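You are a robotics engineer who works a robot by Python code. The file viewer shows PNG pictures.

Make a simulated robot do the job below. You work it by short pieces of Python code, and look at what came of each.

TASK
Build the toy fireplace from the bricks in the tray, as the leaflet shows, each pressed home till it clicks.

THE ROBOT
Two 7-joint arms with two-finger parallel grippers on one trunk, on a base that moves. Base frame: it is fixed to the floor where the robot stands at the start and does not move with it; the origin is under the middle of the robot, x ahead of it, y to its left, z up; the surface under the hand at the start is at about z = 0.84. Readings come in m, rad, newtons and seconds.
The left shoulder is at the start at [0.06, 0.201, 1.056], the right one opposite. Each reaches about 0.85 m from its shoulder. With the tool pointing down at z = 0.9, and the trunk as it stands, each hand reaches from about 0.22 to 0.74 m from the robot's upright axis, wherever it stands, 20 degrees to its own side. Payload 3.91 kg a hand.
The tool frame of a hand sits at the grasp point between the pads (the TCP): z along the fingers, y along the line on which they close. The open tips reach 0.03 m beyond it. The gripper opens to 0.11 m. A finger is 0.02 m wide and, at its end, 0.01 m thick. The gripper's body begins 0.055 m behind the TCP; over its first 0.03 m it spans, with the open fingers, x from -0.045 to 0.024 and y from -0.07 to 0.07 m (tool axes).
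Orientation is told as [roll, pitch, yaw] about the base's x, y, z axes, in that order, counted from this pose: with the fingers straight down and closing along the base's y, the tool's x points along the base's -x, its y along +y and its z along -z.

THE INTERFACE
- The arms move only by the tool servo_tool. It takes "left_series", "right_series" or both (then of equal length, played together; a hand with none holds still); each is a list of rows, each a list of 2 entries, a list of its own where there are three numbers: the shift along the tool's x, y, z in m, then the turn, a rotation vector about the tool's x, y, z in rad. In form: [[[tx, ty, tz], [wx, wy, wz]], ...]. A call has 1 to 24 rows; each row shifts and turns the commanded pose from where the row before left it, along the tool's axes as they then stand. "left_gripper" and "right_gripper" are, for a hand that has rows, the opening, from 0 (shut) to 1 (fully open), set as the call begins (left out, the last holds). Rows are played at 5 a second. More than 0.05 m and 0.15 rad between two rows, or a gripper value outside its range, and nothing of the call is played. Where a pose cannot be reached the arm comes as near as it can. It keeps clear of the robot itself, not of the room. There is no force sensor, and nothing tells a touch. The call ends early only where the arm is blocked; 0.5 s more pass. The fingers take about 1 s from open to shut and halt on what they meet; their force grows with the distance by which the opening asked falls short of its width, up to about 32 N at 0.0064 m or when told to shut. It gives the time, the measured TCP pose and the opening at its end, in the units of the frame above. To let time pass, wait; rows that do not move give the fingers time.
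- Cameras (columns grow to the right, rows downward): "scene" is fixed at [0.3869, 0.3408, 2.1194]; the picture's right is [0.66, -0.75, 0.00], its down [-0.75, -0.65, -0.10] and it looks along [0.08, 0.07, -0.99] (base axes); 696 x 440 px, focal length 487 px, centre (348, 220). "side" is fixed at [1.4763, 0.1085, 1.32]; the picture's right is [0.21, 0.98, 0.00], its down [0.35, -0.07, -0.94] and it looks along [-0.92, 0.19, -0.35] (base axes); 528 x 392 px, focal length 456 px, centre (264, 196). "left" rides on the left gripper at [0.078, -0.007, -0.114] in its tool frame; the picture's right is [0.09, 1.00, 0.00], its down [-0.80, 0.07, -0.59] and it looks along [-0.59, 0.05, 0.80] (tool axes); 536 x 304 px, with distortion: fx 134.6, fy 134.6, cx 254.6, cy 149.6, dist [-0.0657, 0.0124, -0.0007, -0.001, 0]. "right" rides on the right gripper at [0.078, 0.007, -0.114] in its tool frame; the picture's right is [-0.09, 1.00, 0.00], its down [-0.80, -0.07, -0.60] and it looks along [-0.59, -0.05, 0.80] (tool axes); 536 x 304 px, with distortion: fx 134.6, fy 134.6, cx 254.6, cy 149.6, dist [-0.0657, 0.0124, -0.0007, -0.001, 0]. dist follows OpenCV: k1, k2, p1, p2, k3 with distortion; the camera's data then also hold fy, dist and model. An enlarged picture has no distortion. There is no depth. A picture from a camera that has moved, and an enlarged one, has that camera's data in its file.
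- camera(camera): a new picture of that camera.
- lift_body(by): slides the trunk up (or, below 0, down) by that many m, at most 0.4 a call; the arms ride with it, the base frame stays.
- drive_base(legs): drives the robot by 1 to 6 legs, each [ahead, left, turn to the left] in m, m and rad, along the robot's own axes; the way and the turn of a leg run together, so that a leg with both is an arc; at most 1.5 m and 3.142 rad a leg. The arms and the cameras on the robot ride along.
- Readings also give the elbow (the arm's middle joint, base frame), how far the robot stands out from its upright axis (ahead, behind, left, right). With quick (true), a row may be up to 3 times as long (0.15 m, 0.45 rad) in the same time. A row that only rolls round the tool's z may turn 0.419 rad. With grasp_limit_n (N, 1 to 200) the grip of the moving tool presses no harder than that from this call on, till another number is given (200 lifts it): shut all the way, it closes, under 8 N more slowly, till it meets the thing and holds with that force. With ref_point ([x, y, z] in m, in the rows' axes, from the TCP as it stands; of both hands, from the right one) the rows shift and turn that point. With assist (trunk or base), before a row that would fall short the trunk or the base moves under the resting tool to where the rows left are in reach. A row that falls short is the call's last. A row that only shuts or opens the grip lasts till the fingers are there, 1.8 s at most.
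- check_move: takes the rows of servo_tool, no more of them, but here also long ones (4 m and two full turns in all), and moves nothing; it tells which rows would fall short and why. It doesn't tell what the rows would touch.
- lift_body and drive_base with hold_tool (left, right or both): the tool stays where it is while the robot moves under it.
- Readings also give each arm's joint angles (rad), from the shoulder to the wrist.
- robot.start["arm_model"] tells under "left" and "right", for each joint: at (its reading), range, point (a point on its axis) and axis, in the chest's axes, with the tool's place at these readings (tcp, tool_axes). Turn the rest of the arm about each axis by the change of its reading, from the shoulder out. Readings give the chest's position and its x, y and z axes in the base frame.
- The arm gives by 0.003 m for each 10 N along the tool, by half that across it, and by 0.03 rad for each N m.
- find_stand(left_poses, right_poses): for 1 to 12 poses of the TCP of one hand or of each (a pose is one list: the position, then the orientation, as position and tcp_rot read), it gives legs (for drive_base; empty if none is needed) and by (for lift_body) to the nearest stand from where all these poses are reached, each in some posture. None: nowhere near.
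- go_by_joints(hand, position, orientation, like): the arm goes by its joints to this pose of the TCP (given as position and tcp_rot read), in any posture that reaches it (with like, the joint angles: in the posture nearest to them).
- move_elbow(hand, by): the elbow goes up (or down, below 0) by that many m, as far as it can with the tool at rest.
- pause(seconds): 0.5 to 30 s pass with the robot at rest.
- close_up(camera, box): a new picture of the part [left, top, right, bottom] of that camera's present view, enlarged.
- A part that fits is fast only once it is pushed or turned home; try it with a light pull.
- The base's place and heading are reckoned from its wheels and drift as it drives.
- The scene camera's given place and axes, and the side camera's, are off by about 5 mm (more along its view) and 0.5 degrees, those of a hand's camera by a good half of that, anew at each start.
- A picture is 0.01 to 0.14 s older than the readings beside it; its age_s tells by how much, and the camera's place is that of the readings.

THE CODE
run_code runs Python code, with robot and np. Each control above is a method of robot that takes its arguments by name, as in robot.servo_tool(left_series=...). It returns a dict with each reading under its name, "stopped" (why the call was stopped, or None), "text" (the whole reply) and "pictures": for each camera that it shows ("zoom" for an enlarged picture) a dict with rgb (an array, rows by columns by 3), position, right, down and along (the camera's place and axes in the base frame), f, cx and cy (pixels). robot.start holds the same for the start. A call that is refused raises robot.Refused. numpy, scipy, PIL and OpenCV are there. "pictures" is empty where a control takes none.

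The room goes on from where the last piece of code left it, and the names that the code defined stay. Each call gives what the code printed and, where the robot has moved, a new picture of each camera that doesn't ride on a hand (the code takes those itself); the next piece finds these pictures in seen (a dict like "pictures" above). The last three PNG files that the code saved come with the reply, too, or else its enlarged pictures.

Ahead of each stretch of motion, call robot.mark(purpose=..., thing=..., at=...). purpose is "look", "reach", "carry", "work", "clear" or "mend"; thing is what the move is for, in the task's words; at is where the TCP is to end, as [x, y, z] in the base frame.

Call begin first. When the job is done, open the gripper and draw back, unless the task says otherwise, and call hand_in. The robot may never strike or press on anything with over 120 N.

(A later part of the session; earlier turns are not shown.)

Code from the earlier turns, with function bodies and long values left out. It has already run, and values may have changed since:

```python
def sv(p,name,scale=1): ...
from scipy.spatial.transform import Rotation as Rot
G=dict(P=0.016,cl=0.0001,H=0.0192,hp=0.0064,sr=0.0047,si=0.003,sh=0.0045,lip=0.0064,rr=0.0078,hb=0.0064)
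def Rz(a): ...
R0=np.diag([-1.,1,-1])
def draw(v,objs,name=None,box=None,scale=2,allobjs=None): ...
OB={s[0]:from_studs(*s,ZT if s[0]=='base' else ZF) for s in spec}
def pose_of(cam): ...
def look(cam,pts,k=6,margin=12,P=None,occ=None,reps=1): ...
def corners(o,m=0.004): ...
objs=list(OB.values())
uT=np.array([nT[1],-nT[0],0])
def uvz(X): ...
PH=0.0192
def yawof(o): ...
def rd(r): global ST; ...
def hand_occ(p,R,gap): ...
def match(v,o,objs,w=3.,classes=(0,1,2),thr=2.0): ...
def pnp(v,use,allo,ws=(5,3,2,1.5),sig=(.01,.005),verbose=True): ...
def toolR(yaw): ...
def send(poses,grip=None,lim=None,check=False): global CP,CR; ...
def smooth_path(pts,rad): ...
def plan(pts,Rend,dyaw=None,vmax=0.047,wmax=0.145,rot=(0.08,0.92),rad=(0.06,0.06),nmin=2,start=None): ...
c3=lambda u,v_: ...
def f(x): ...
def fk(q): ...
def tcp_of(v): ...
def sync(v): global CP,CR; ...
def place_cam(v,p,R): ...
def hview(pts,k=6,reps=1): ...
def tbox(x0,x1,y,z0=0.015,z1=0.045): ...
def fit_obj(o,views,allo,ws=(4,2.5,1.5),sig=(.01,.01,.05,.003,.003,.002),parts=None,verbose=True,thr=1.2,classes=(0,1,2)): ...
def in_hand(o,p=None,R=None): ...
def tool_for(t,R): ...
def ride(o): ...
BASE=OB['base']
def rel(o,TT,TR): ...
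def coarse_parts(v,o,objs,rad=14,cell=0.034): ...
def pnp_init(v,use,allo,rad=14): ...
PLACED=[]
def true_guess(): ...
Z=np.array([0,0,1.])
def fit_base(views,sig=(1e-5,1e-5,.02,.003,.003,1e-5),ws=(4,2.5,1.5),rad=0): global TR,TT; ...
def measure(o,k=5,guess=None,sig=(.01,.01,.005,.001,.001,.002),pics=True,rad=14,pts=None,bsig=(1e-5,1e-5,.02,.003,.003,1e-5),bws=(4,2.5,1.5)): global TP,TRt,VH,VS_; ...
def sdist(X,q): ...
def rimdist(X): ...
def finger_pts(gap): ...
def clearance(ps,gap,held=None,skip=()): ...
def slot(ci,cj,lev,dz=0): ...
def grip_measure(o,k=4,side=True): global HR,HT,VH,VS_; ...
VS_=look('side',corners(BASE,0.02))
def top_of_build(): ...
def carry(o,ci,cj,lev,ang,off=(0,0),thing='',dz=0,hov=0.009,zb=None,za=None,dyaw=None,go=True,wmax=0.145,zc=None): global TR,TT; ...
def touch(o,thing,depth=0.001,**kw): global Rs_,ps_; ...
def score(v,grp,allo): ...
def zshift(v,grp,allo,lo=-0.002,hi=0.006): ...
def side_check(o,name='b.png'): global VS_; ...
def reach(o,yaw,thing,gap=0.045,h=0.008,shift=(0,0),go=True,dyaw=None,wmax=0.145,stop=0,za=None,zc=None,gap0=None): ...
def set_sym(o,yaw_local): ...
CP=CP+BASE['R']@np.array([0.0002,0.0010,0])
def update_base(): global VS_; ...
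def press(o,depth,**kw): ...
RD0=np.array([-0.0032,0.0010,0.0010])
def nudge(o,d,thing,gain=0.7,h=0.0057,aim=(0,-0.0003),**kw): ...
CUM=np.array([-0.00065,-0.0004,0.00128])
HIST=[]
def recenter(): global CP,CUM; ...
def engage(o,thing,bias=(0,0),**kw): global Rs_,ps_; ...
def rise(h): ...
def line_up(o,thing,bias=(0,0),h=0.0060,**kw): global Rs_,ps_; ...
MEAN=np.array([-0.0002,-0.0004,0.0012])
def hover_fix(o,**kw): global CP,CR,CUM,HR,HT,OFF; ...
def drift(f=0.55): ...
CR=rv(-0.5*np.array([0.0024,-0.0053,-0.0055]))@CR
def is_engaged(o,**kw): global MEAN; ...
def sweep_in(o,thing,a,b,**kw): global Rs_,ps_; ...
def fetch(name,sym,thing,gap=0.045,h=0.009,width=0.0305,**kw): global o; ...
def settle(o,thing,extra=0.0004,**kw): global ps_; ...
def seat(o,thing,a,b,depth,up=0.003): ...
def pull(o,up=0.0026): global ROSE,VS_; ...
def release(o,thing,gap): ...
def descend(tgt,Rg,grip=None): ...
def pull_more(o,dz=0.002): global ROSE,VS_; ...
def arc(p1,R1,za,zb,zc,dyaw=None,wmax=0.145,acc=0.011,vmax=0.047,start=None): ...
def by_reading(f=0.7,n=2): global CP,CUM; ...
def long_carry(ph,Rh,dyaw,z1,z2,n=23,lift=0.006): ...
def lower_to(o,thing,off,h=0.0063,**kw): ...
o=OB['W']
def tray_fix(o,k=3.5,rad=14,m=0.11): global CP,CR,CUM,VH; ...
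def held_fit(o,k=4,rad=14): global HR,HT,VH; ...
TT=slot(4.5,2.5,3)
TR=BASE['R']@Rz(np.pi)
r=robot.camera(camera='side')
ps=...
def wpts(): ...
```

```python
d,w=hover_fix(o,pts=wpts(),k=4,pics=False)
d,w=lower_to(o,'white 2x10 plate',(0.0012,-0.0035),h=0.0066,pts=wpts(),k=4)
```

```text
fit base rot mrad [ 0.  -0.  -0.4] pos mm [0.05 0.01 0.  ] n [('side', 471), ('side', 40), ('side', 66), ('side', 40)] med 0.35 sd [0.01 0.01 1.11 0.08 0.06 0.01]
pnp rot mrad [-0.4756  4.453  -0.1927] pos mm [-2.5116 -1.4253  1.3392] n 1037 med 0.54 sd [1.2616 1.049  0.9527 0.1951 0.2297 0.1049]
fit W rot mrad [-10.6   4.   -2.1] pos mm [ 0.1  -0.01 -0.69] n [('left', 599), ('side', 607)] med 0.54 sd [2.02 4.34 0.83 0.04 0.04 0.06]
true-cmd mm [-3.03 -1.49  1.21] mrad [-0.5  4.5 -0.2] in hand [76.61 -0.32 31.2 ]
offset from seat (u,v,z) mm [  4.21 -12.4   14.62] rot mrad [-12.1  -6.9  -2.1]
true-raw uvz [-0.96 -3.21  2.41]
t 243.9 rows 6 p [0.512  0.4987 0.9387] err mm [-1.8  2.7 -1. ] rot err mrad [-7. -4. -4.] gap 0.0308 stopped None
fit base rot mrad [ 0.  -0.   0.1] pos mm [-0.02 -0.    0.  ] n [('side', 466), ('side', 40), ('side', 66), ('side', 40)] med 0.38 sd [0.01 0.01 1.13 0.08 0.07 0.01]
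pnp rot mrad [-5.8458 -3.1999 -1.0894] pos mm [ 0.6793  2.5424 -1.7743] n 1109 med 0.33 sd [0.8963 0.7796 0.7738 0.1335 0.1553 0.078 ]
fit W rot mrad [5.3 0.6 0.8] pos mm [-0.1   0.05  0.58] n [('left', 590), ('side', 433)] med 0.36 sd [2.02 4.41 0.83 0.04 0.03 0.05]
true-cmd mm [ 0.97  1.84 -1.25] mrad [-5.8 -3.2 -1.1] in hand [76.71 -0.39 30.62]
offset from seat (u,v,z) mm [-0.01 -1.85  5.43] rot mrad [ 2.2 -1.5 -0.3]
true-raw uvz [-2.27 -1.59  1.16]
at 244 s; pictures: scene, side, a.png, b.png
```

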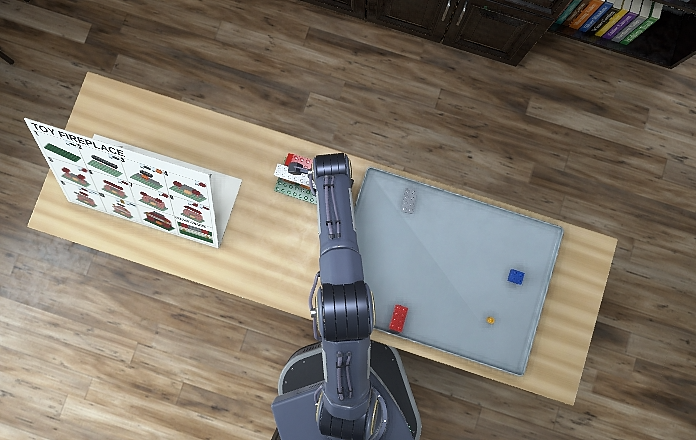

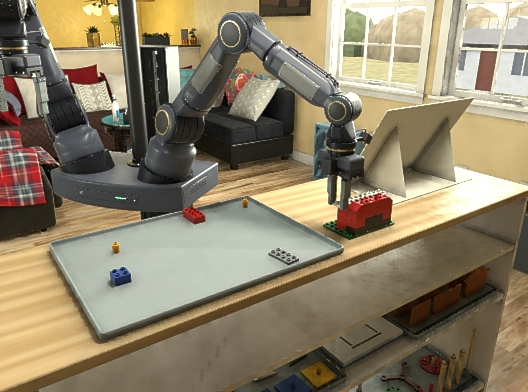

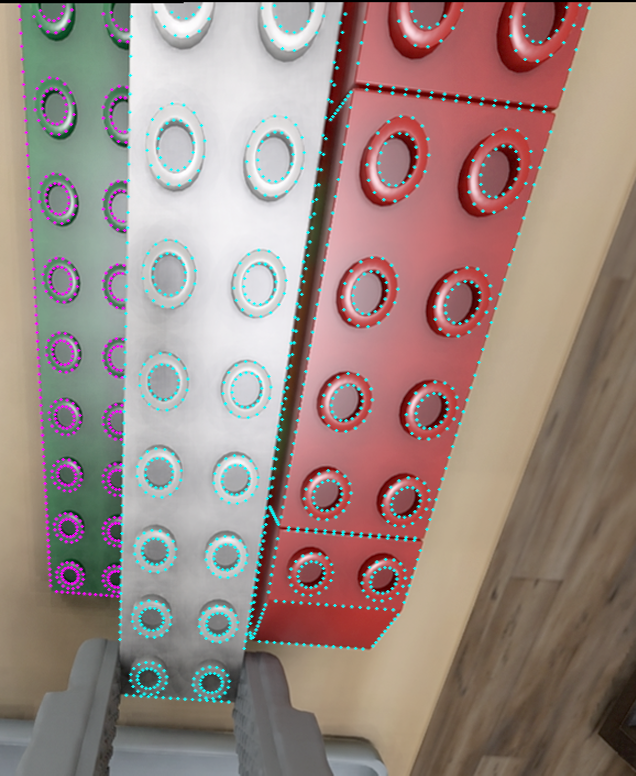

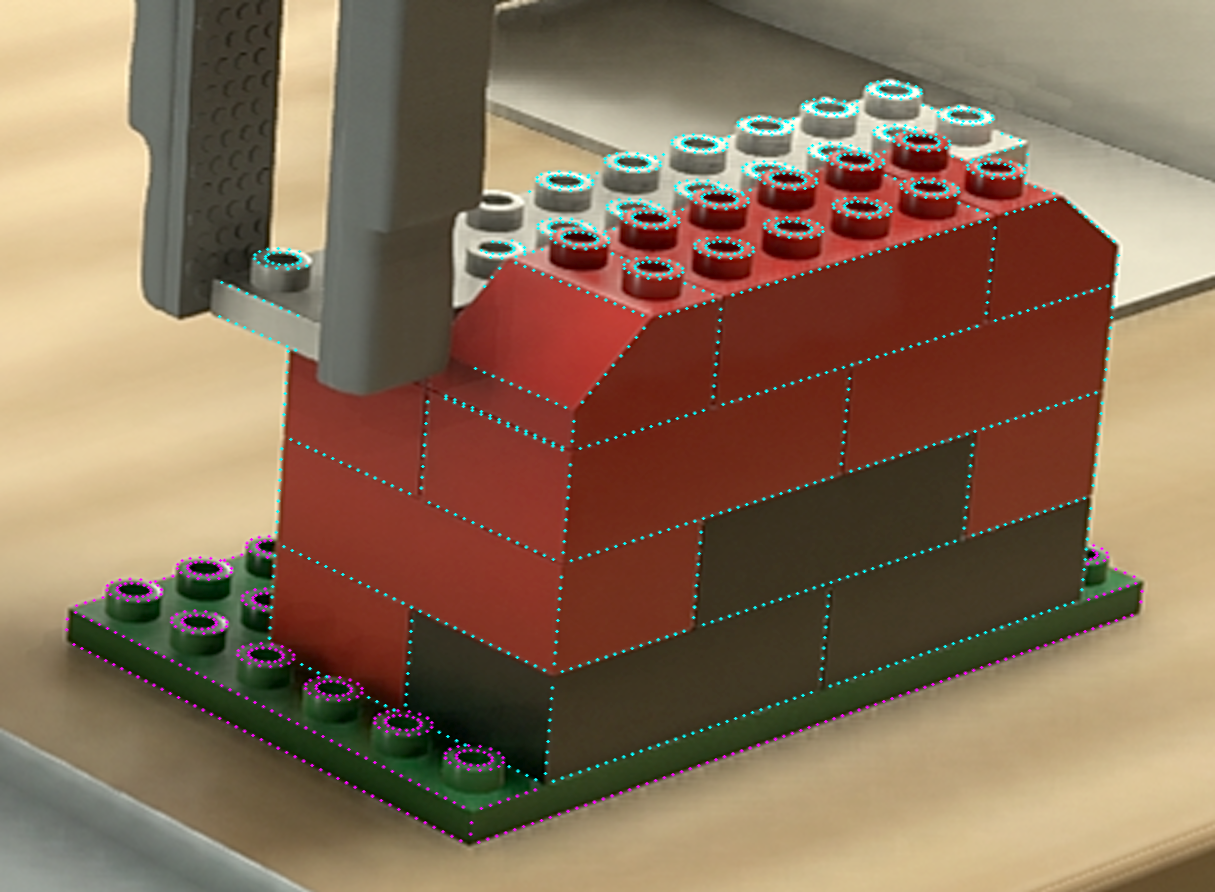

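```python
p,Rs_=tool_for(TT,TR); A=p+BASE['R']@np.r_[-0.0002,-0.0013,0]; B=p+BASE['R']@np.r_[-0.0002,0.0001,0]
robot.mark(purpose='work',thing='white 2x10 plate',at=p.tolist())
send([(A+Z*0.0047,Rs_),(A*0.6+B*0.4+Z*0.0038,Rs_),(A*0.2+B*0.8+Z*0.0033,Rs_),(B+Z*0.003,Rs_),(B+Z*0.0026,Rs_)]); ps_=B
ok=is_engaged(o,pts=wpts(),k=4)
```

```text
t 245.2 rows 5 p [0.5152 0.5007 0.9366] err mm [-1.4  1.9  1.1] rot err mrad [ 5. -2. -0.] gap 0.0308 stopped None
fit base rot mrad [ 0.  -0.   0.4] pos mm [0.45 0.52 0.  ] n [('side', 467), ('side', 40), ('side', 66), ('side', 40)] med 0.39 sd [0.01 0.01 1.14 0.08 0.07 0.01]
pnp rot mrad [-3.15    1.2926 -1.641 ] pos mm [-0.5647 -0.4321 -0.562 ] n 1117 med 0.32 sd [0.8493 0.7497 0.7533 0.128  0.1453 0.0769]
fit W rot mrad [2.7 2.2 0.4] pos mm [-0.05 -0.02  0.23] n [('left', 591), ('side', 315)] med 0.37 sd [2.26 4.85 0.78 0.03 0.03 0.06]
true-cmd mm [0.55 0.22 0.45] mrad [2.3 0.1 1. ] in hand [76.72 -0.45 30.39]
offset from seat (u,v,z) mm [ 0.04 -0.03  3.44] rot mrad [-0.2  5.4  1. ]
true-raw uvz [-2.26 -1.    1.61]
engaged True
at 245 s; pictures: scene, side, a.png, b.png
```

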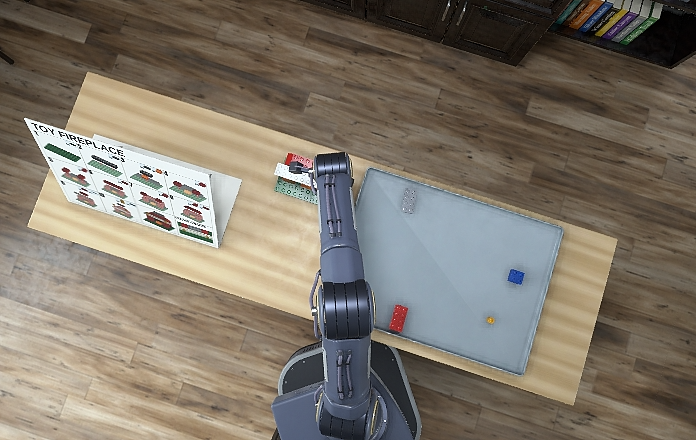

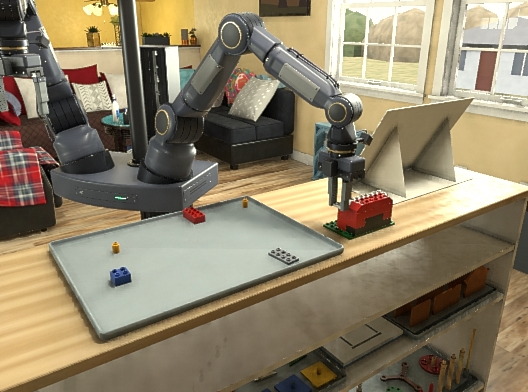

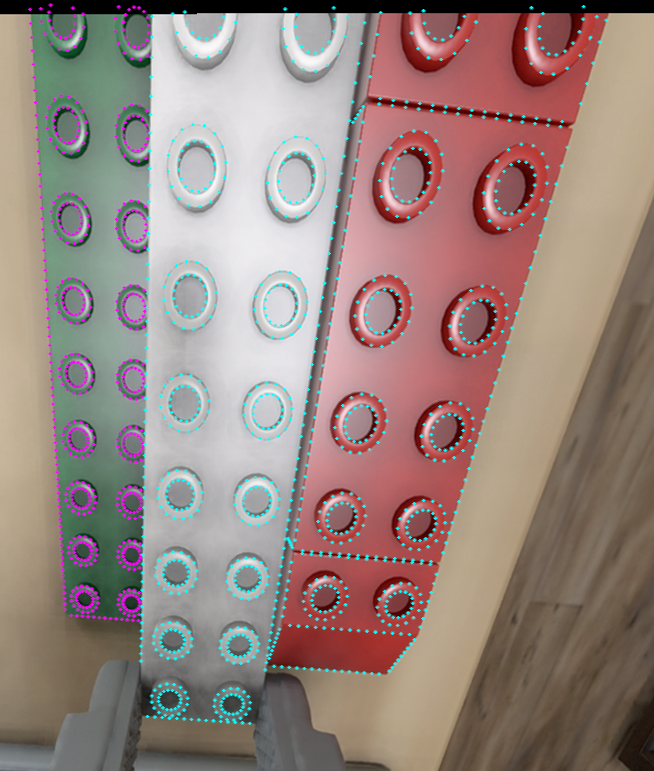

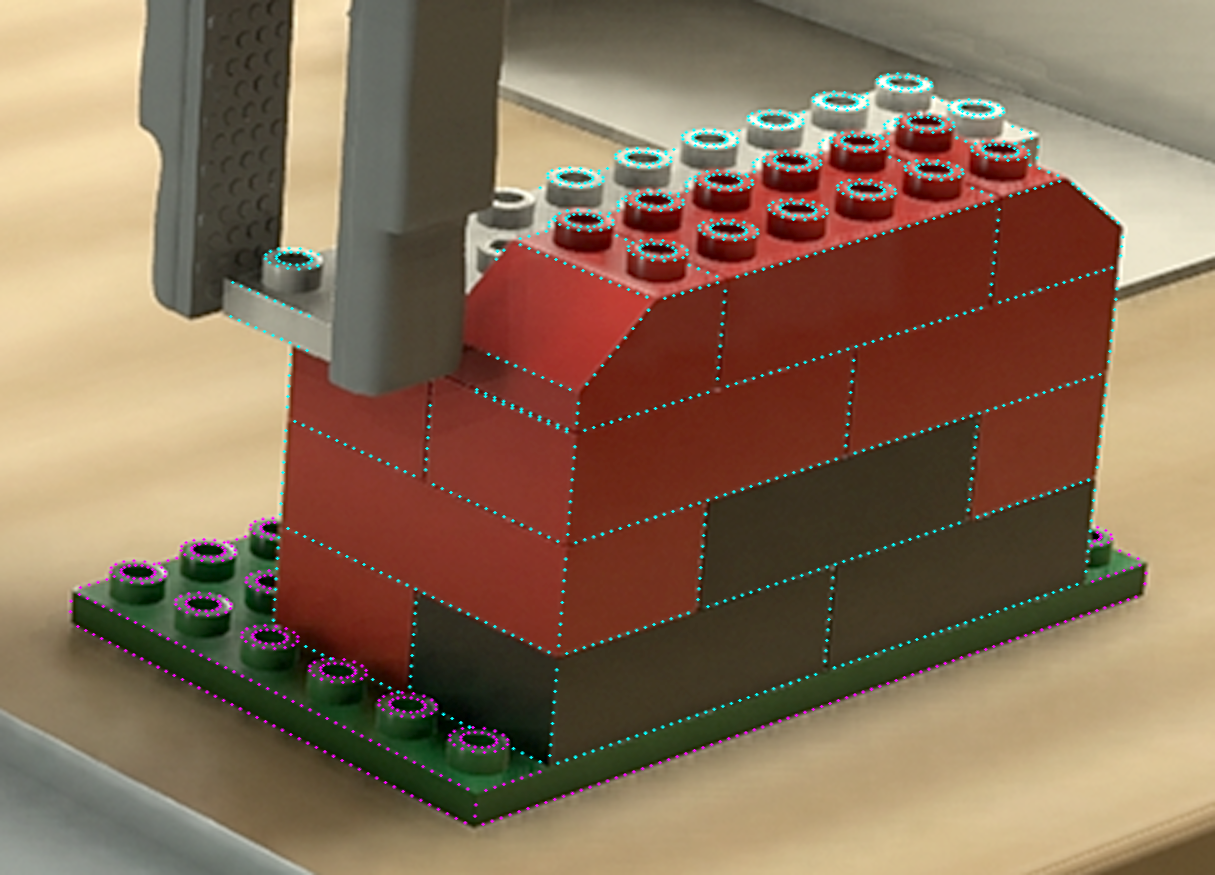

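```python
TT=slot(4.5,2.5,3); TR=BASE['R']@Rz(np.pi); rel(o,TT,TR)
robot.mark(purpose='clear',thing='white 2x10 plate',at=(CP+Z*0.03).tolist())
send([(CP,CR)],grip=0.042)
def measure_free(o,k=4,pts=None,sig=(.01,.01,.005,.001,.001,.002),guess=None,rad=14,side_fit=True):
    """pose of a part that lies on the build (not in the hand)"""
    global VH,VS_,TP,TRt
    p,R=guess or true_guess()
    VS_=look('side',np.vstack([corners(BASE),corners(o,0.01)]+[corners(q) for q in PLACED]),occ=hand_occ(p,R,ST['gap']))
    fit_base([VS_],sig=(1e-5,1e-5,.02,.003,.003,1e-5),ws=(4,2.5,1.5))
    if pts is None: pts=np.vstack([corners(BASE),corners(o,0.006)]+[corners(q) for q in PLACED])
    P=pose_of('left'); VH=look('left',pts,k=k,P=P); place_cam(VH,p,R); VH['occ']=hand_occ(p,R,ST['gap'])
    ref=[BASE]+PLACED
    def upd():
        global TP,TRt
        TP,TRt=tcp_of(VH); VH['occ']=VS_['occ']=hand_occ(TP,TRt,ST['gap'])
    pnp_init(VH,ref,objs,rad); upd(); pnp(VH,ref,objs,ws=(2.5,2,1.5)); upd()
    fit_obj(o,[VH,VS_],objs,ws=(4,2.5,1.5),sig=sig)
    print('true-cmd mm',np.round((TP-CP)*1e3,2),'mrad',np.round(Rot.from_matrix(TRt@CR.T).as_rotvec()*1e3,1))
    im=draw(VH,objs,None,scale=1.1); sv((255*(im/255.)**0.7).astype(np.uint8),'a.png')
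    im=draw(VS_,objs,None,scale=2.5); sv((255*(im/255.)**0.75).astype(np.uint8),'b.png')
    return rel(o,TT,TR)
d,w=measure_free(o,pts=wpts())
```

```text
offset from seat (u,v,z) mm [ 0.04 -0.03  3.44] rot mrad [-0.2  5.4  1. ]
t 246.1 rows 1 p [0.5138 0.4994 0.9355] err mm [-2.8  0.6  0. ] rot err mrad [ 3. -0. -0.] gap 0.0418 stopped None
fit base rot mrad [ 0.  -0.   0.6] pos mm [ 0.23 -0.03  0.  ] n [('side', 474), ('side', 40), ('side', 66), ('side', 40)] med 0.34 sd [0.01 0.01 1.11 0.08 0.07 0.01]
pnp rot mrad [-1.9376  1.3281 -2.1296] pos mm [ 0.9058  0.2384 -1.341 ] n 1110 med 0.33 sd [0.8315 0.757  0.7474 0.1283 0.1409 0.0759]
fit W rot mrad [1.9 0.2 0.8] pos mm [ 0.21 -0.01  0.13] n [('left', 604), ('side', 320)] med 0.36 sd [2.19 4.71 0.74 0.03 0.03 0.06]
true-cmd mm [ 0.59 -0.29 -1.52] mrad [1.8 1.6 0.6]
offset from seat (u,v,z) mm [ 0.01 -0.05  3.57] rot mrad [0.3 7.3 1.2]
at 246 s; pictures: scene, side, a.png, b.png
```

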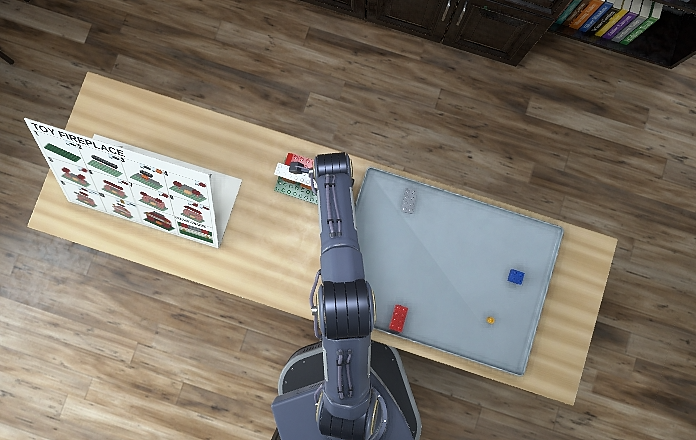

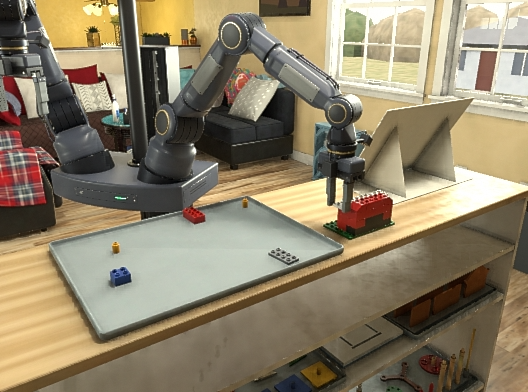

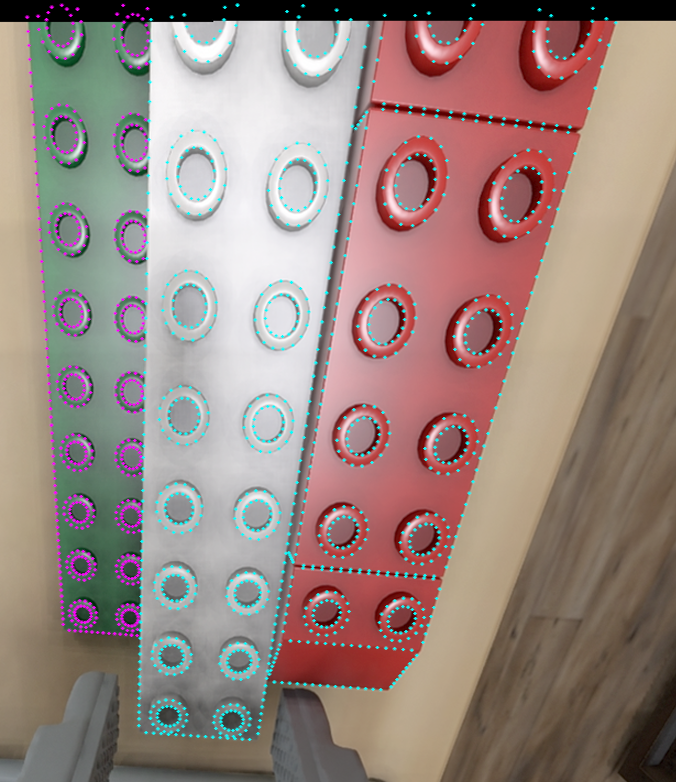

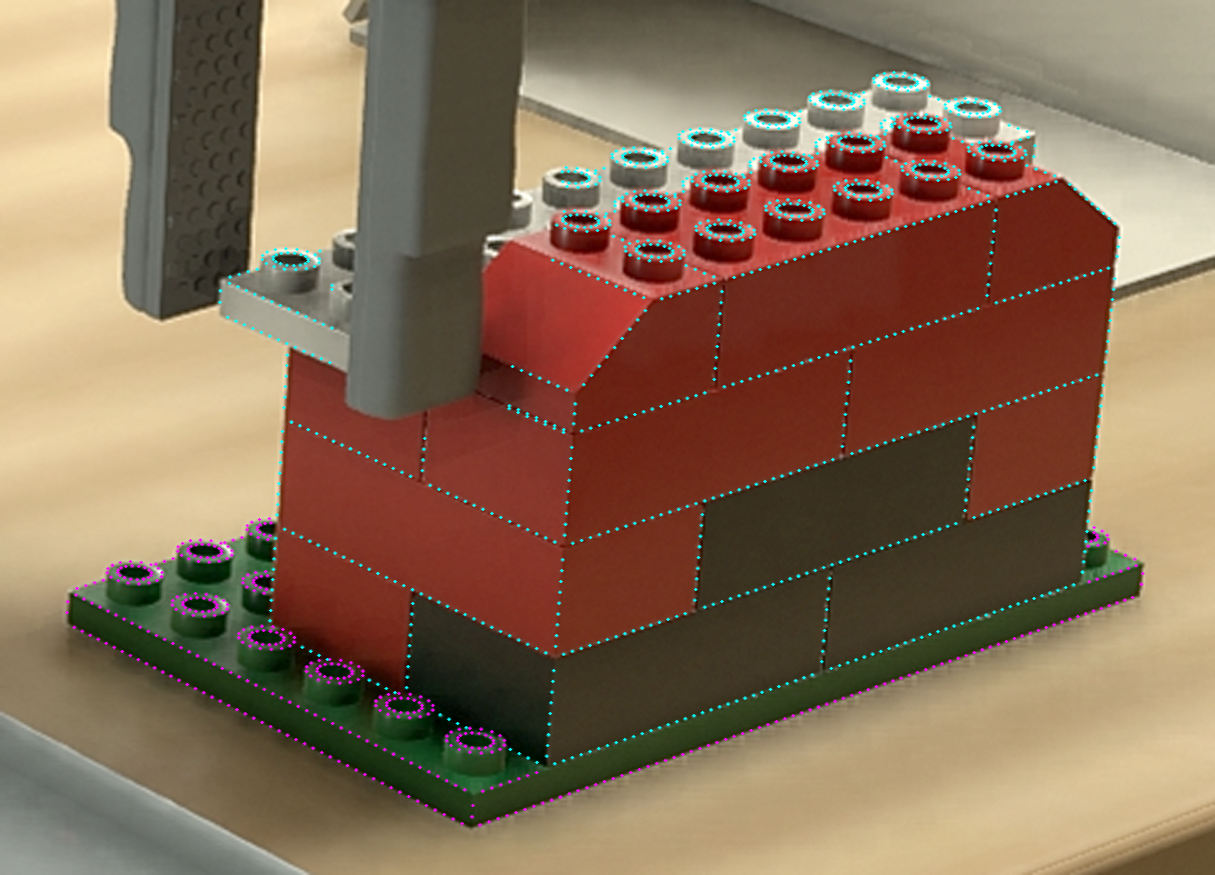

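```python
CUM=CUM+TP-CP; CP=TP.copy()
Rp=toolR(yawof(BASE)+np.pi/2)
top=TT+Z*(0.0035+G['hp']+G['sh']); pp=top+Z*0.03-BASE['R']@[0,0.001,0]
ps=arc(pp+Z*0.005,Rp,za=0.958,zb=0.958,zc=0.976,dyaw=np.pi/2)
print(len(ps),clearance(ps,0.0695)); print(clearance(ps[:3],0.042)); chk=send(ps,check=True); print(chk)
for p,R in ps: print(np.round(BASE['R'].T@(p-TT)*1e3,1),round(np.degrees(Rot.from_matrix(R@R0.T).as_euler('xyz')[2]),1))
```

```text
15 S2:3 S2:3 S2:7 S2:14 S2:18 S2:19 S2:20 R5:20 R5:20 R5:19 R5:18 R5:16 S1:11 S1:8 W:4
S2:3 S2:3 S2:8
every row is in reach
[77.4 -0.4 39.3] -67.2
[77.4 -0.4 55.2] -67.2
[73.2 -0.4 65.2] -59.5
[65.7 -0.5 69.6] -51.8
[58.2 -0.5 71.6] -44.0
[51.1 -0.6 72.7] -36.3
[44.3 -0.6 73.1] -28.5
[37.5 -0.7 73.2] -20.8
[30.7 -0.8 73. ] -13.0
[23.8 -0.8 72.4] -5.3
[16.5 -0.9 71.1] 2.5
[ 9.  -0.9 68.4] 10.2
[ 2.  -1.  62.5] 18.0
[-0.  -1.  52.8] 23.0
[-0.  -1.  48.7] 23.0
at 246 s; pictures: scene, side
```

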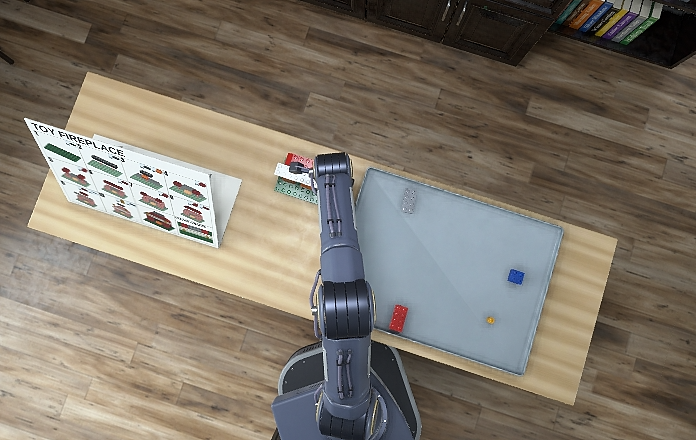

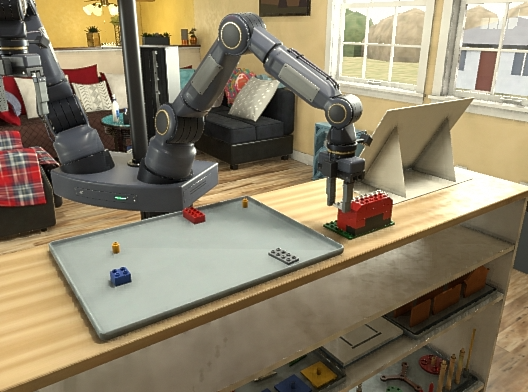

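```python
ps=arc(pp+Z*0.0065,Rp,za=0.960,zb=0.960,zc=0.976,dyaw=np.pi/2)
ps[0]=(ps[0][0]+uT*0.0015,ps[0][1]); ps[1]=(ps[1][0]+uT*0.0015,ps[1][1])
print(len(ps),clearance(ps,0.0695))
robot.mark(purpose='reach',thing='white 2x10 plate',at=pp.tolist())
send(ps,grip=0.0695); print(ST['q'])
d,w=measure_free(o,guess=(ST['p']-RD0,CR),k=4)
print('tool from press pose',np.round(BASE['R'].T@(TP-pp)*1e3,2))
```

```text
15 S2:4 S2:5 S2:8 S2:15 S2:18 S2:19 S2:20 R5:20 R5:20 R5:20 R5:19 R5:16 S1:13 S1:9 W:6
t 249.4 rows 15 p [0.4814 0.5715 0.9557] err mm [-5.   2.   2.7] rot err mrad [-2. -5. -2.] gap 0.0698 stopped None
[ 1.089  0.529 -0.588  1.15   0.307  1.185 -0.695]
fit base rot mrad [ 0.  -0.   0.6] pos mm [-0.09  0.05  0.  ] n [('side', 469), ('side', 40), ('side', 66), ('side', 40)] med 0.32 sd [0.01 0.01 1.1  0.08 0.06 0.01]
pnp rot mrad [ 0.8317 -2.9252  1.0393] pos mm [ 0.0205 -1.2859 -0.5749] n 1742 med 0.27 sd [1.1741 1.5968 0.8296 0.3515 0.2784 0.1179]
fit W rot mrad [ 1.7 -0.9  1.3] pos mm [ 0.01 -0.03  0.01] n [('left', 623), ('side', 450)] med 0.28 sd [1.95 3.95 0.83 0.05 0.04 0.05]
true-cmd mm [-1.5  -0.11  1.39] mrad [ 0.8 -2.9  1. ]
offset from seat (u,v,z) mm [0.12 0.01 3.58] rot mrad [1.9 8.5 1.9]
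tool from press pose [-0.49 -1.42  7.89]
at 249 s; pictures: scene, side, a.png, b.png
```

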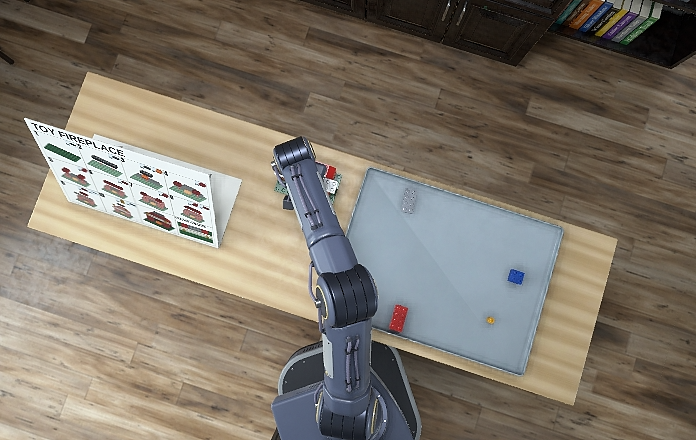

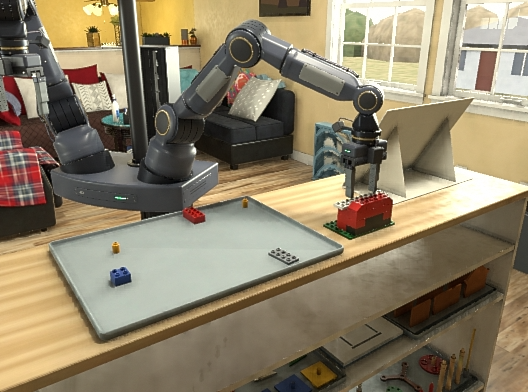

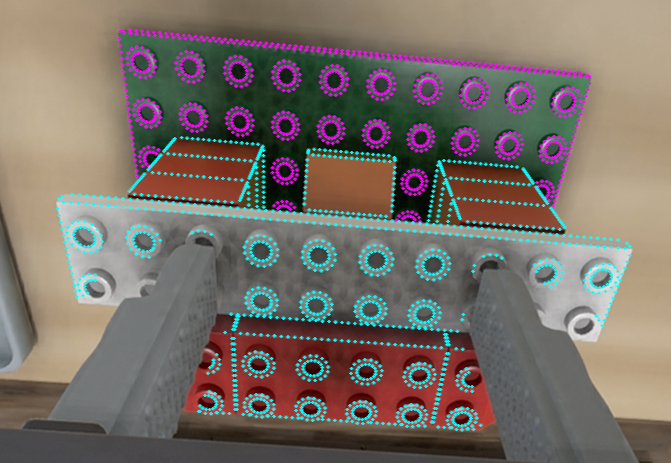

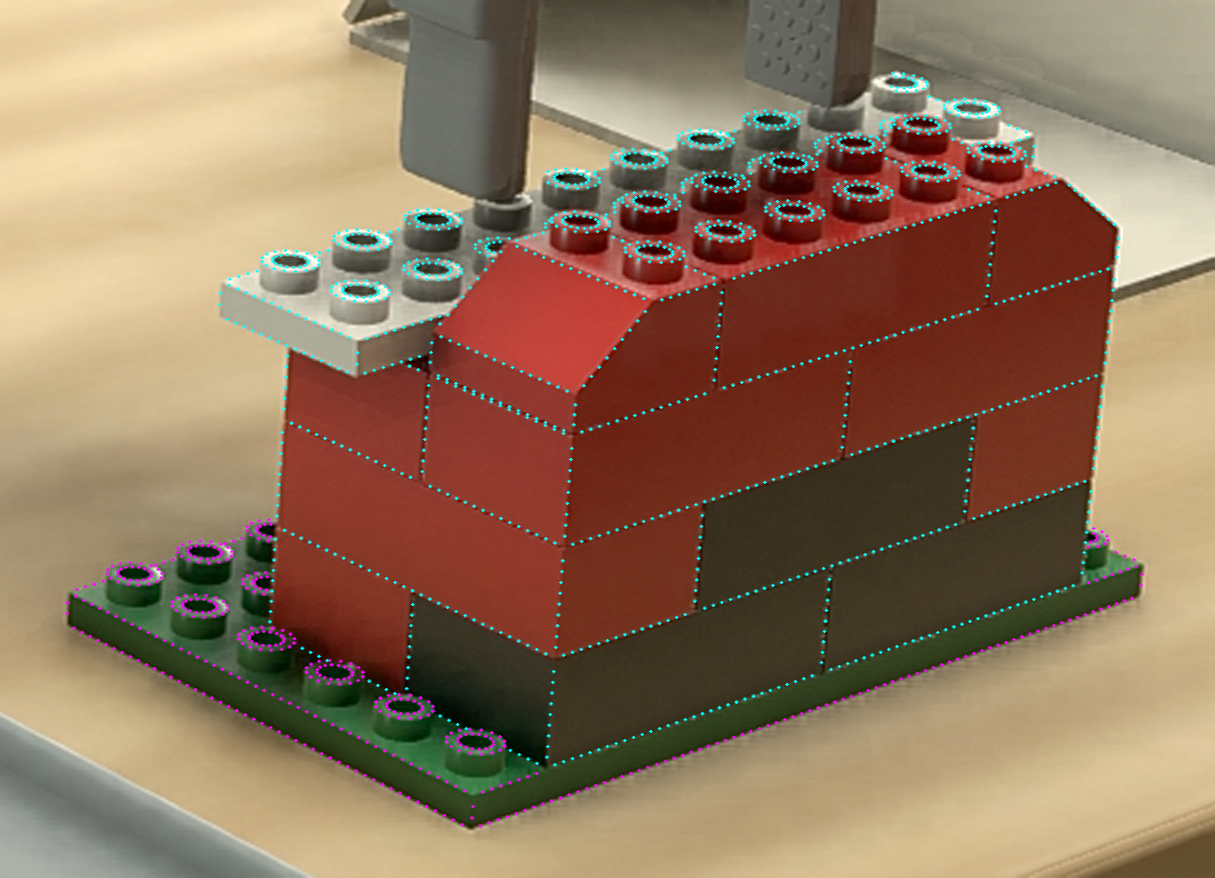

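```python
CUM=CUM+TP-CP; CP=TP.copy()
ps_=TT+Z*(G['hp']+G['sh']+0.03)-BASE['R']@[0,0.0003,0]; Rs_=toolR(yawof(BASE)+np.pi/2)
robot.mark(purpose='work',thing='white 2x10 plate',at=ps_.tolist())
z0=ST['p'][2]
send([(ps_+Z*h,Rs_) for h in (0.0075,0.0045,0.002,-0.002,-0.006,-0.0095,-0.012,-0.013)])
print('drop',(z0-ST['p'][2])*1e3)
o['t']=TT+Z*0.001; o['R']=TR.copy()
d,w=measure_free(o,guess=(ST['p']-RD0,CR),k=4,sig=(.01,.02,.005,.001,.001,.003))
print('tool from seat pose',np.round(BASE['R'].T@(TP-ps_)*1e3,2))
```

```text
t 251.2 rows 8 p [0.4825 0.5712 0.9442] err mm [-4.5  1.4 14.2] rot err mrad [ 4. -8. -5.] gap 0.0697 stopped None
drop 11.499999999999954
fit base rot mrad [ 0.  -0.   0.1] pos mm [ 0.07 -0.08  0.  ] n [('side', 472), ('side', 40), ('side', 66), ('side', 40)] med 0.34 sd [0.01 0.01 1.11 0.08 0.06 0.01]
pnp rot mrad [ 3.2445 -5.247  -0.8841] pos mm [ 1.7717 -1.2301 -0.106 ] n 1651 med 0.29 sd [1.1225 1.528  0.7886 0.3187 0.2519 0.1123]
fit W rot mrad [ 1.1 -1.3  1.8] pos mm [ 0.13 -0.15 -0.83] n [('left', 643), ('side', 321)] med 0.25 sd [2.17 4.44 0.81 0.05 0.05 0.06]
true-cmd mm [ 1.13 -0.55 13.62] mrad [ 3.2 -5.2 -0.9]
offset from seat (u,v,z) mm [0.08 0.03 0.17] rot mrad [1.6 0.5 1.7]
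tool from seat pose [0.95 0.83 0.62]
at 251 s; pictures: scene, side, a.png, b.png
```

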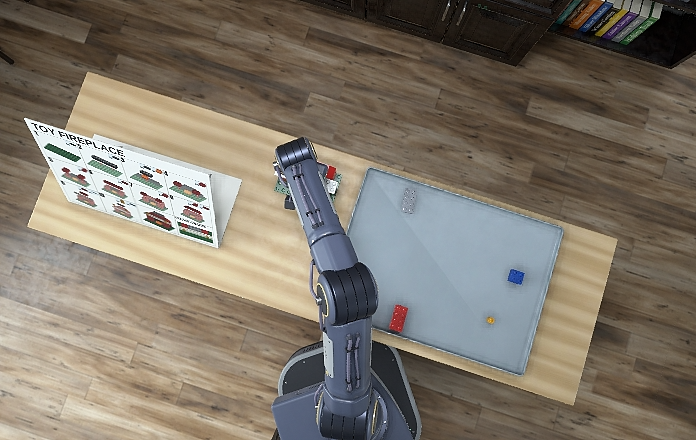

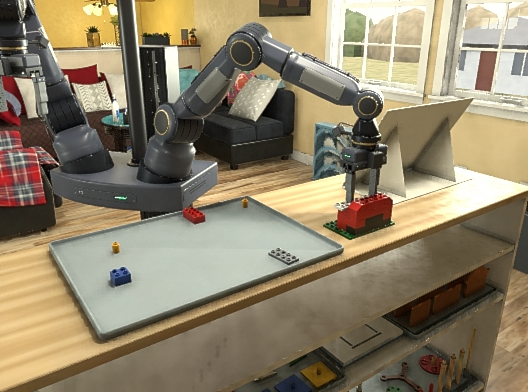

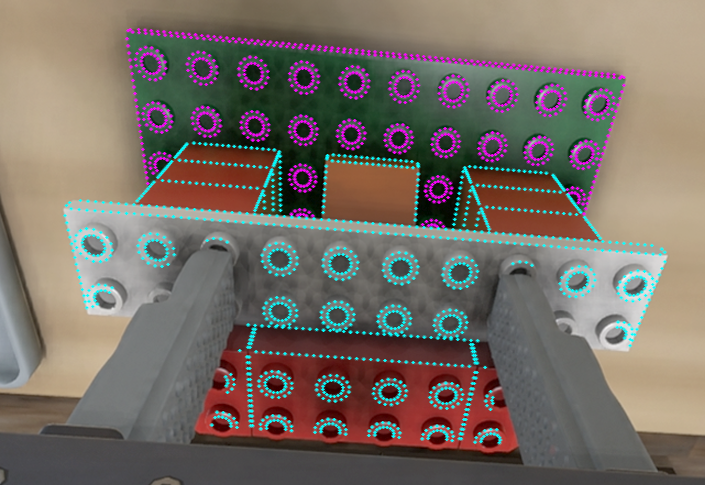

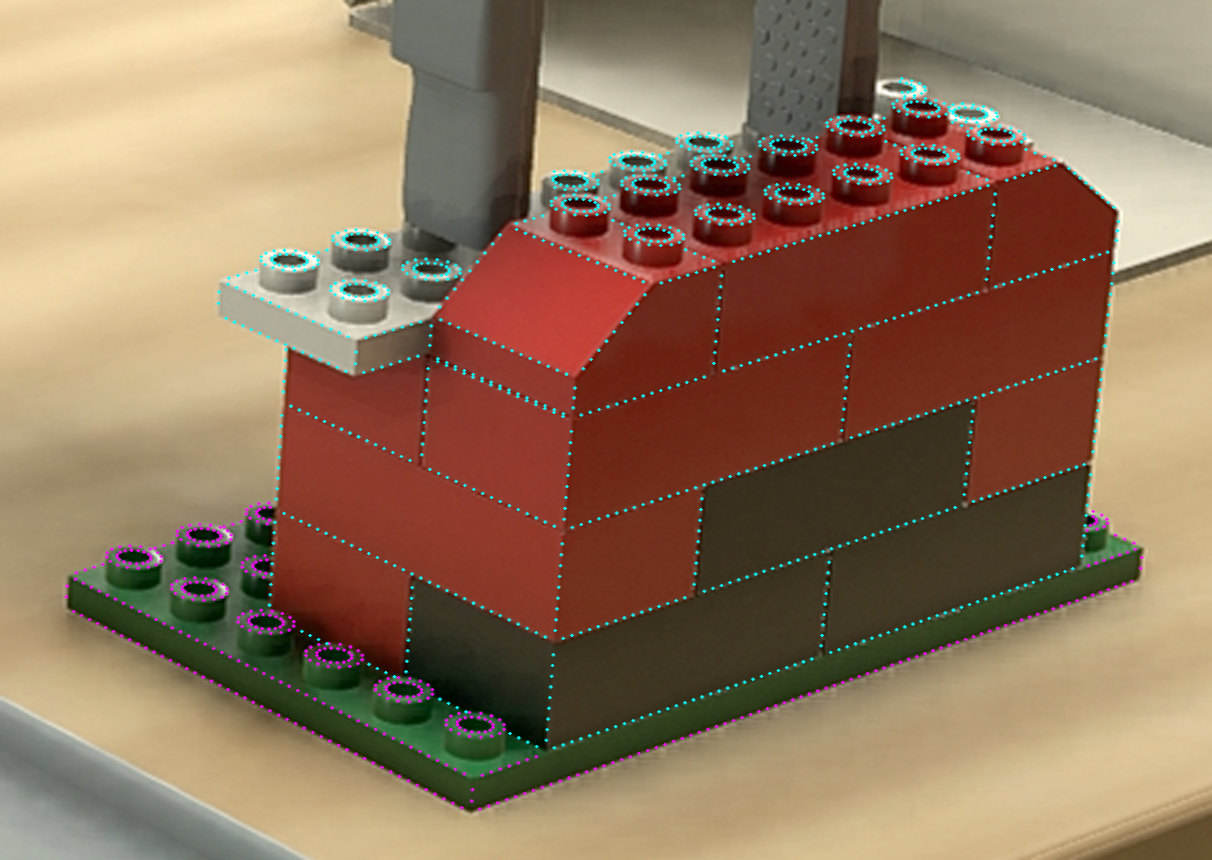

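```python
o['t']=TT.copy(); o['R']=TR.copy(); PLACED.append(o)
print(uvz(CUM)*1e3,MEAN*1e3)
o=OB['R6']; CP_save=CP.copy()
reach(o,yawof(o),'red 2x4 brick',gap=0.047,h=0.009,go=False,za=0.958)
Wq=OB['W']
for p,R in arc(o['t']+Z*0.039,toolR(yawof(o)),za=0.958,zb=0.908,zc=0.98): print(np.round(BASE['R'].T@(p-TT)*1e3,1))
```

```text
[-2.2678 -2.5856  1.0428] [-1.6955 -0.4159  1.2   ]
17 yaw 24.7 W:-5 W:4 S2:17 W:32 W:42 W:61 W:86 rim:93 rim:96 R6:93 R6:78 R6:62 R6:37 R6:19 R6:9 R6:7 R6:7
every row is in reach
[-0.1 -0.3 35.3]
[-0.1 -0.3 53.3]
[12.1 -9.9 69.1]
[ 38.4 -30.7  75.3]
[ 72.5 -57.6  77.2]
[108.2 -85.7  77.2]
[ 143.9 -113.9   77.2]
[ 179.5 -142.    77.2]
[ 215.2 -170.1   77.2]
[ 250.9 -198.3   77.2]
[ 286.4 -226.2   73.5]
[ 316.1 -249.7   56.8]
[ 330.1 -260.7   31.2]
[ 333.2 -263.2   10.3]
[ 333.3 -263.3   -4.8]
[ 333.3 -263.3  -15. ]
[ 333.3 -263.3  -19. ]
at 251 s; pictures: scene, side
```

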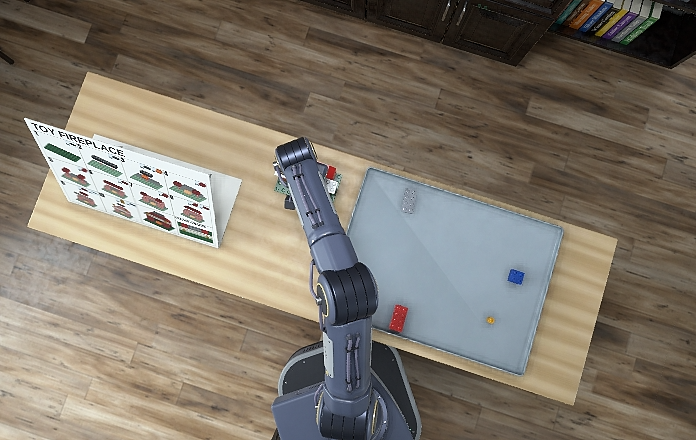

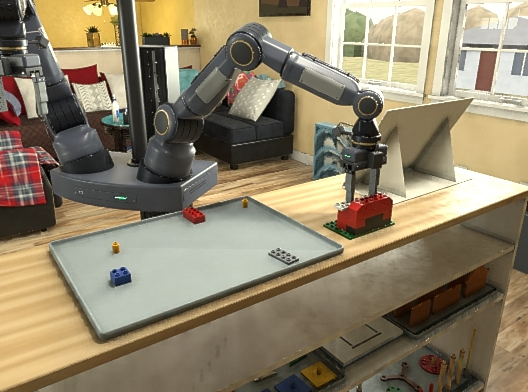

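```python
robot.mark(purpose='clear',thing='white 2x10 plate',at=(ps_+Z*0.012).tolist())
send([(ps_+Z*h,Rs_) for h in (-0.008,0.001,0.012)])
fetch('R6',0,'red 2x4 brick',gap=0.047,h=0.009,za=0.960)
```

```text
t 252.2 rows 3 p [0.4851 0.5716 0.9571] err mm [-1.9  1.8  2.1] rot err mrad [-0. -2. -2.] gap 0.0698 stopped None
16 yaw 24.7 R5:8 S2:18 S2:33 W:41 W:58 W:81 rim:95 rim:97 R6:97 R6:81 R6:65 R6:39 R6:19 R6:9 R6:7 R6:7
every row is in reach
t 255.9 rows 16 p [0.3686 0.1608 0.8846] err mm [-6.9  0.7  0.9] rot err mrad [1. 3. 2.] gap 0.047 stopped None
q [ 0.407  0.098 -0.127  2.464 -0.656  0.487  1.002]
t 257.4 rows 1 p [0.3691 0.161  0.8844] err mm [-6.4  0.9  0.7] rot err mrad [ 4. -1.  2.] gap 0.0306 stopped None
coarse [-1 12] [-1.7 -0.1 -2.4]
fit R6 rot mrad [-0.3  0.2 -8.8] pos mm [ 0.7   0.22 -0.49] n [('left', 276)] med 0.71 sd [3.8  3.56 3.05 0.31 0.17 0.45]
in hand [-2.42 -0.11 37.12] [0.2 0.3 8.8]
fit base rot mrad [ 0.  -0.  -0.5] pos mm [ 0.42 -0.09  0.  ] n [('side', 470), ('side', 40), ('side', 66), ('side', 40)] med 0.34 sd [0.01 0.01 0.94 0.07 0.05 0.01]
base [0.4879 0.5704 0.8388] -66.98
at 257 s; pictures: scene, side, a.png
```

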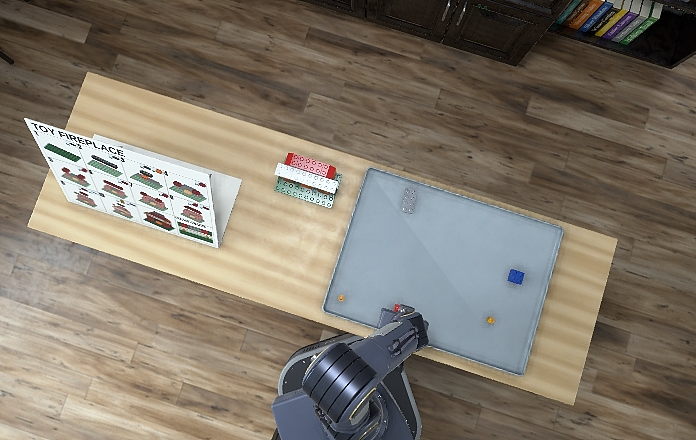

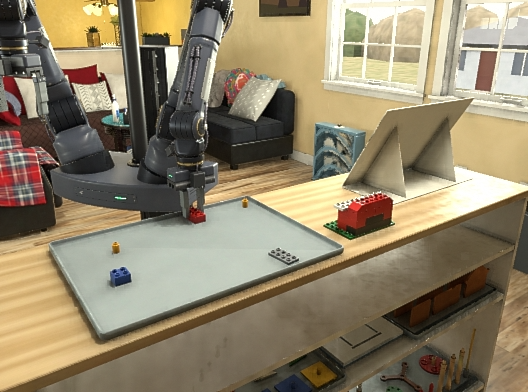

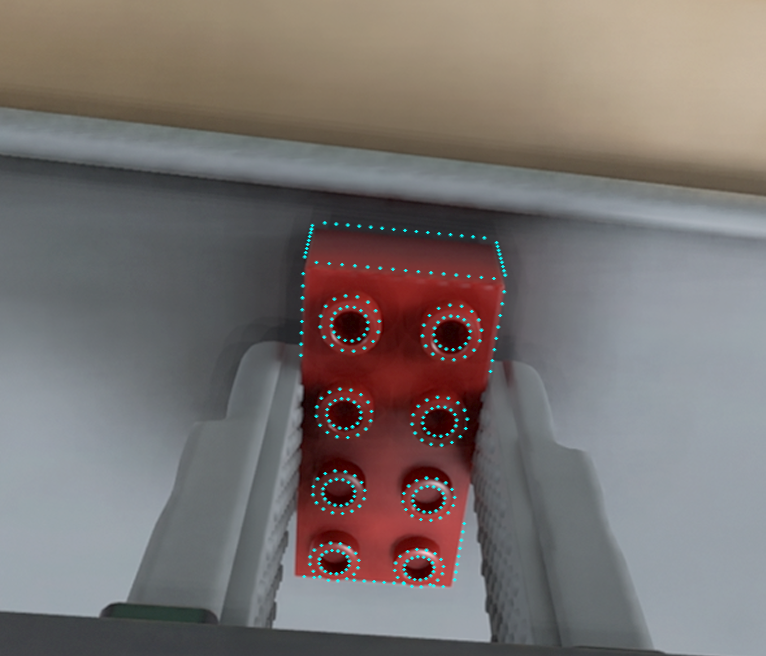

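```python
HT=np.array([-0.0035,-0.0001,0.0388]); HR=R0.copy(); ride(o)
held_fit(o,k=5)
fit_obj(o,[VH],objs,ws=(3,2,1.5),sig=(.006,.006,.02,.002,.002,.002)); print(np.round(in_hand(o)[0]*1e3,2))
```

```text
[(0, 2)]
fit R6 rot mrad [ -1.5  -0.3 -12. ] pos mm [ 0.25  0.13 -0.63] n [('left', 333)] med 0.31 sd [4.63 3.73 2.27 0.16 0.12 0.28]
in hand [-4.14 -0.07 39.09] [ 1.5 -1.9 11.9]
fit R6 rot mrad [-1.1 -0.5 -0.5] pos mm [ 0.01 -0.01 -0.02] n [('left', 332)] med 0.31 sd [4.62 3.72 2.26 0.16 0.12 0.28]
[-4.15 -0.1  39.11]
at 257 s; pictures: a.png
```

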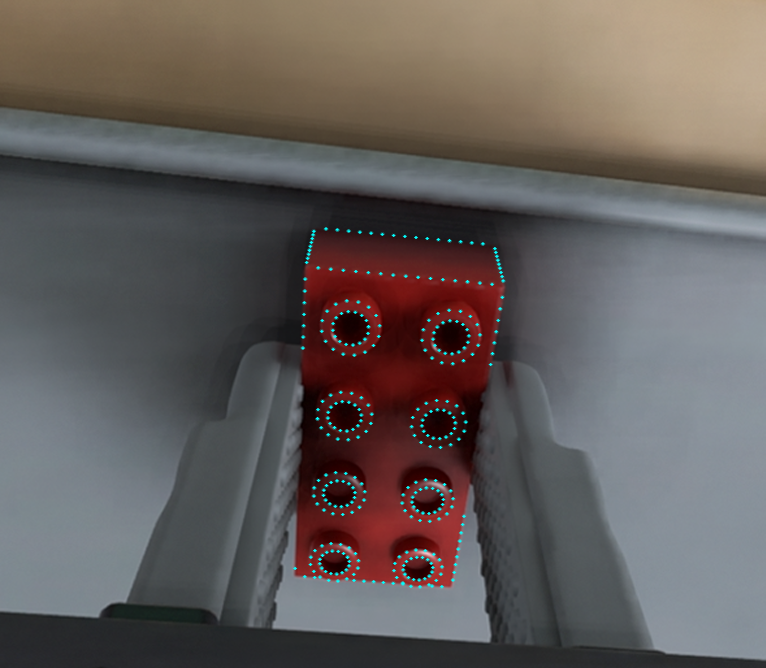

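```python
HT,HR=in_hand(o)
carry(o,4.5,4.5,4,np.pi,thing='red 2x4 brick',hov=0.010,dyaw=1.54)
print((ST['p']-CP-RD0)*1e3)
by_reading(0.9,1)
d,w=hover_fix(o)
```

```text
18 yaw [  0.2   0.1 113.7] rim:13 rim:14 rim:28 rim:55 rim:87 rim:113 C1:119 rim:111 rim:105 W:98 W:69 W:51 S2:43 R5:34 S2:29 R5:20 R5:10 R5:6
every row is in reach
t 262.0 rows 18 p [0.5148 0.5791 0.972 ] err mm [-4.1 -0.   0.9] rot err mrad [ 4. -5. -1.] gap 0.0306 stopped None
q [ 1.086  0.604 -0.609  0.96   0.337  1.307  0.939]
[-0.9476 -1.0335 -0.0817]
by reading mm [-0.9 -0.9 -0.1]
fit base rot mrad [-0.  -0.  -0.5] pos mm [ 0.07 -0.02  0.  ] n [('side', 468), ('side', 40), ('side', 66), ('side', 40)] med 0.34 sd [0.01 0.01 1.11 0.08 0.06 0.01]
pnp rot mrad [ 1.1411 -2.3206  0.0841] pos mm [-0.4692  0.234   0.015 ] n 1196 med 0.37 sd [0.8214 0.7999 0.6621 0.1557 0.1655 0.15  ]
fit R6 rot mrad [ 0.4 -0.6  2. ] pos mm [-0.01 -0.01  0.19] n [('left', 338), ('side', 231)] med 0.34 sd [3.04 4.75 2.03 0.08 0.07 0.09]
true-cmd mm [-0.21  0.36  0.01] mrad [ 1.1 -2.3  0.1] in hand [-4.14 -0.1  38.92]
offset from seat (u,v,z) mm [ 0.05 -1.17 10.12] rot mrad [3.3 0.3 2.6]
true-raw uvz [-1.59 -1.62  1.13]
at 262 s; pictures: scene, side, a.png, b.png
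```

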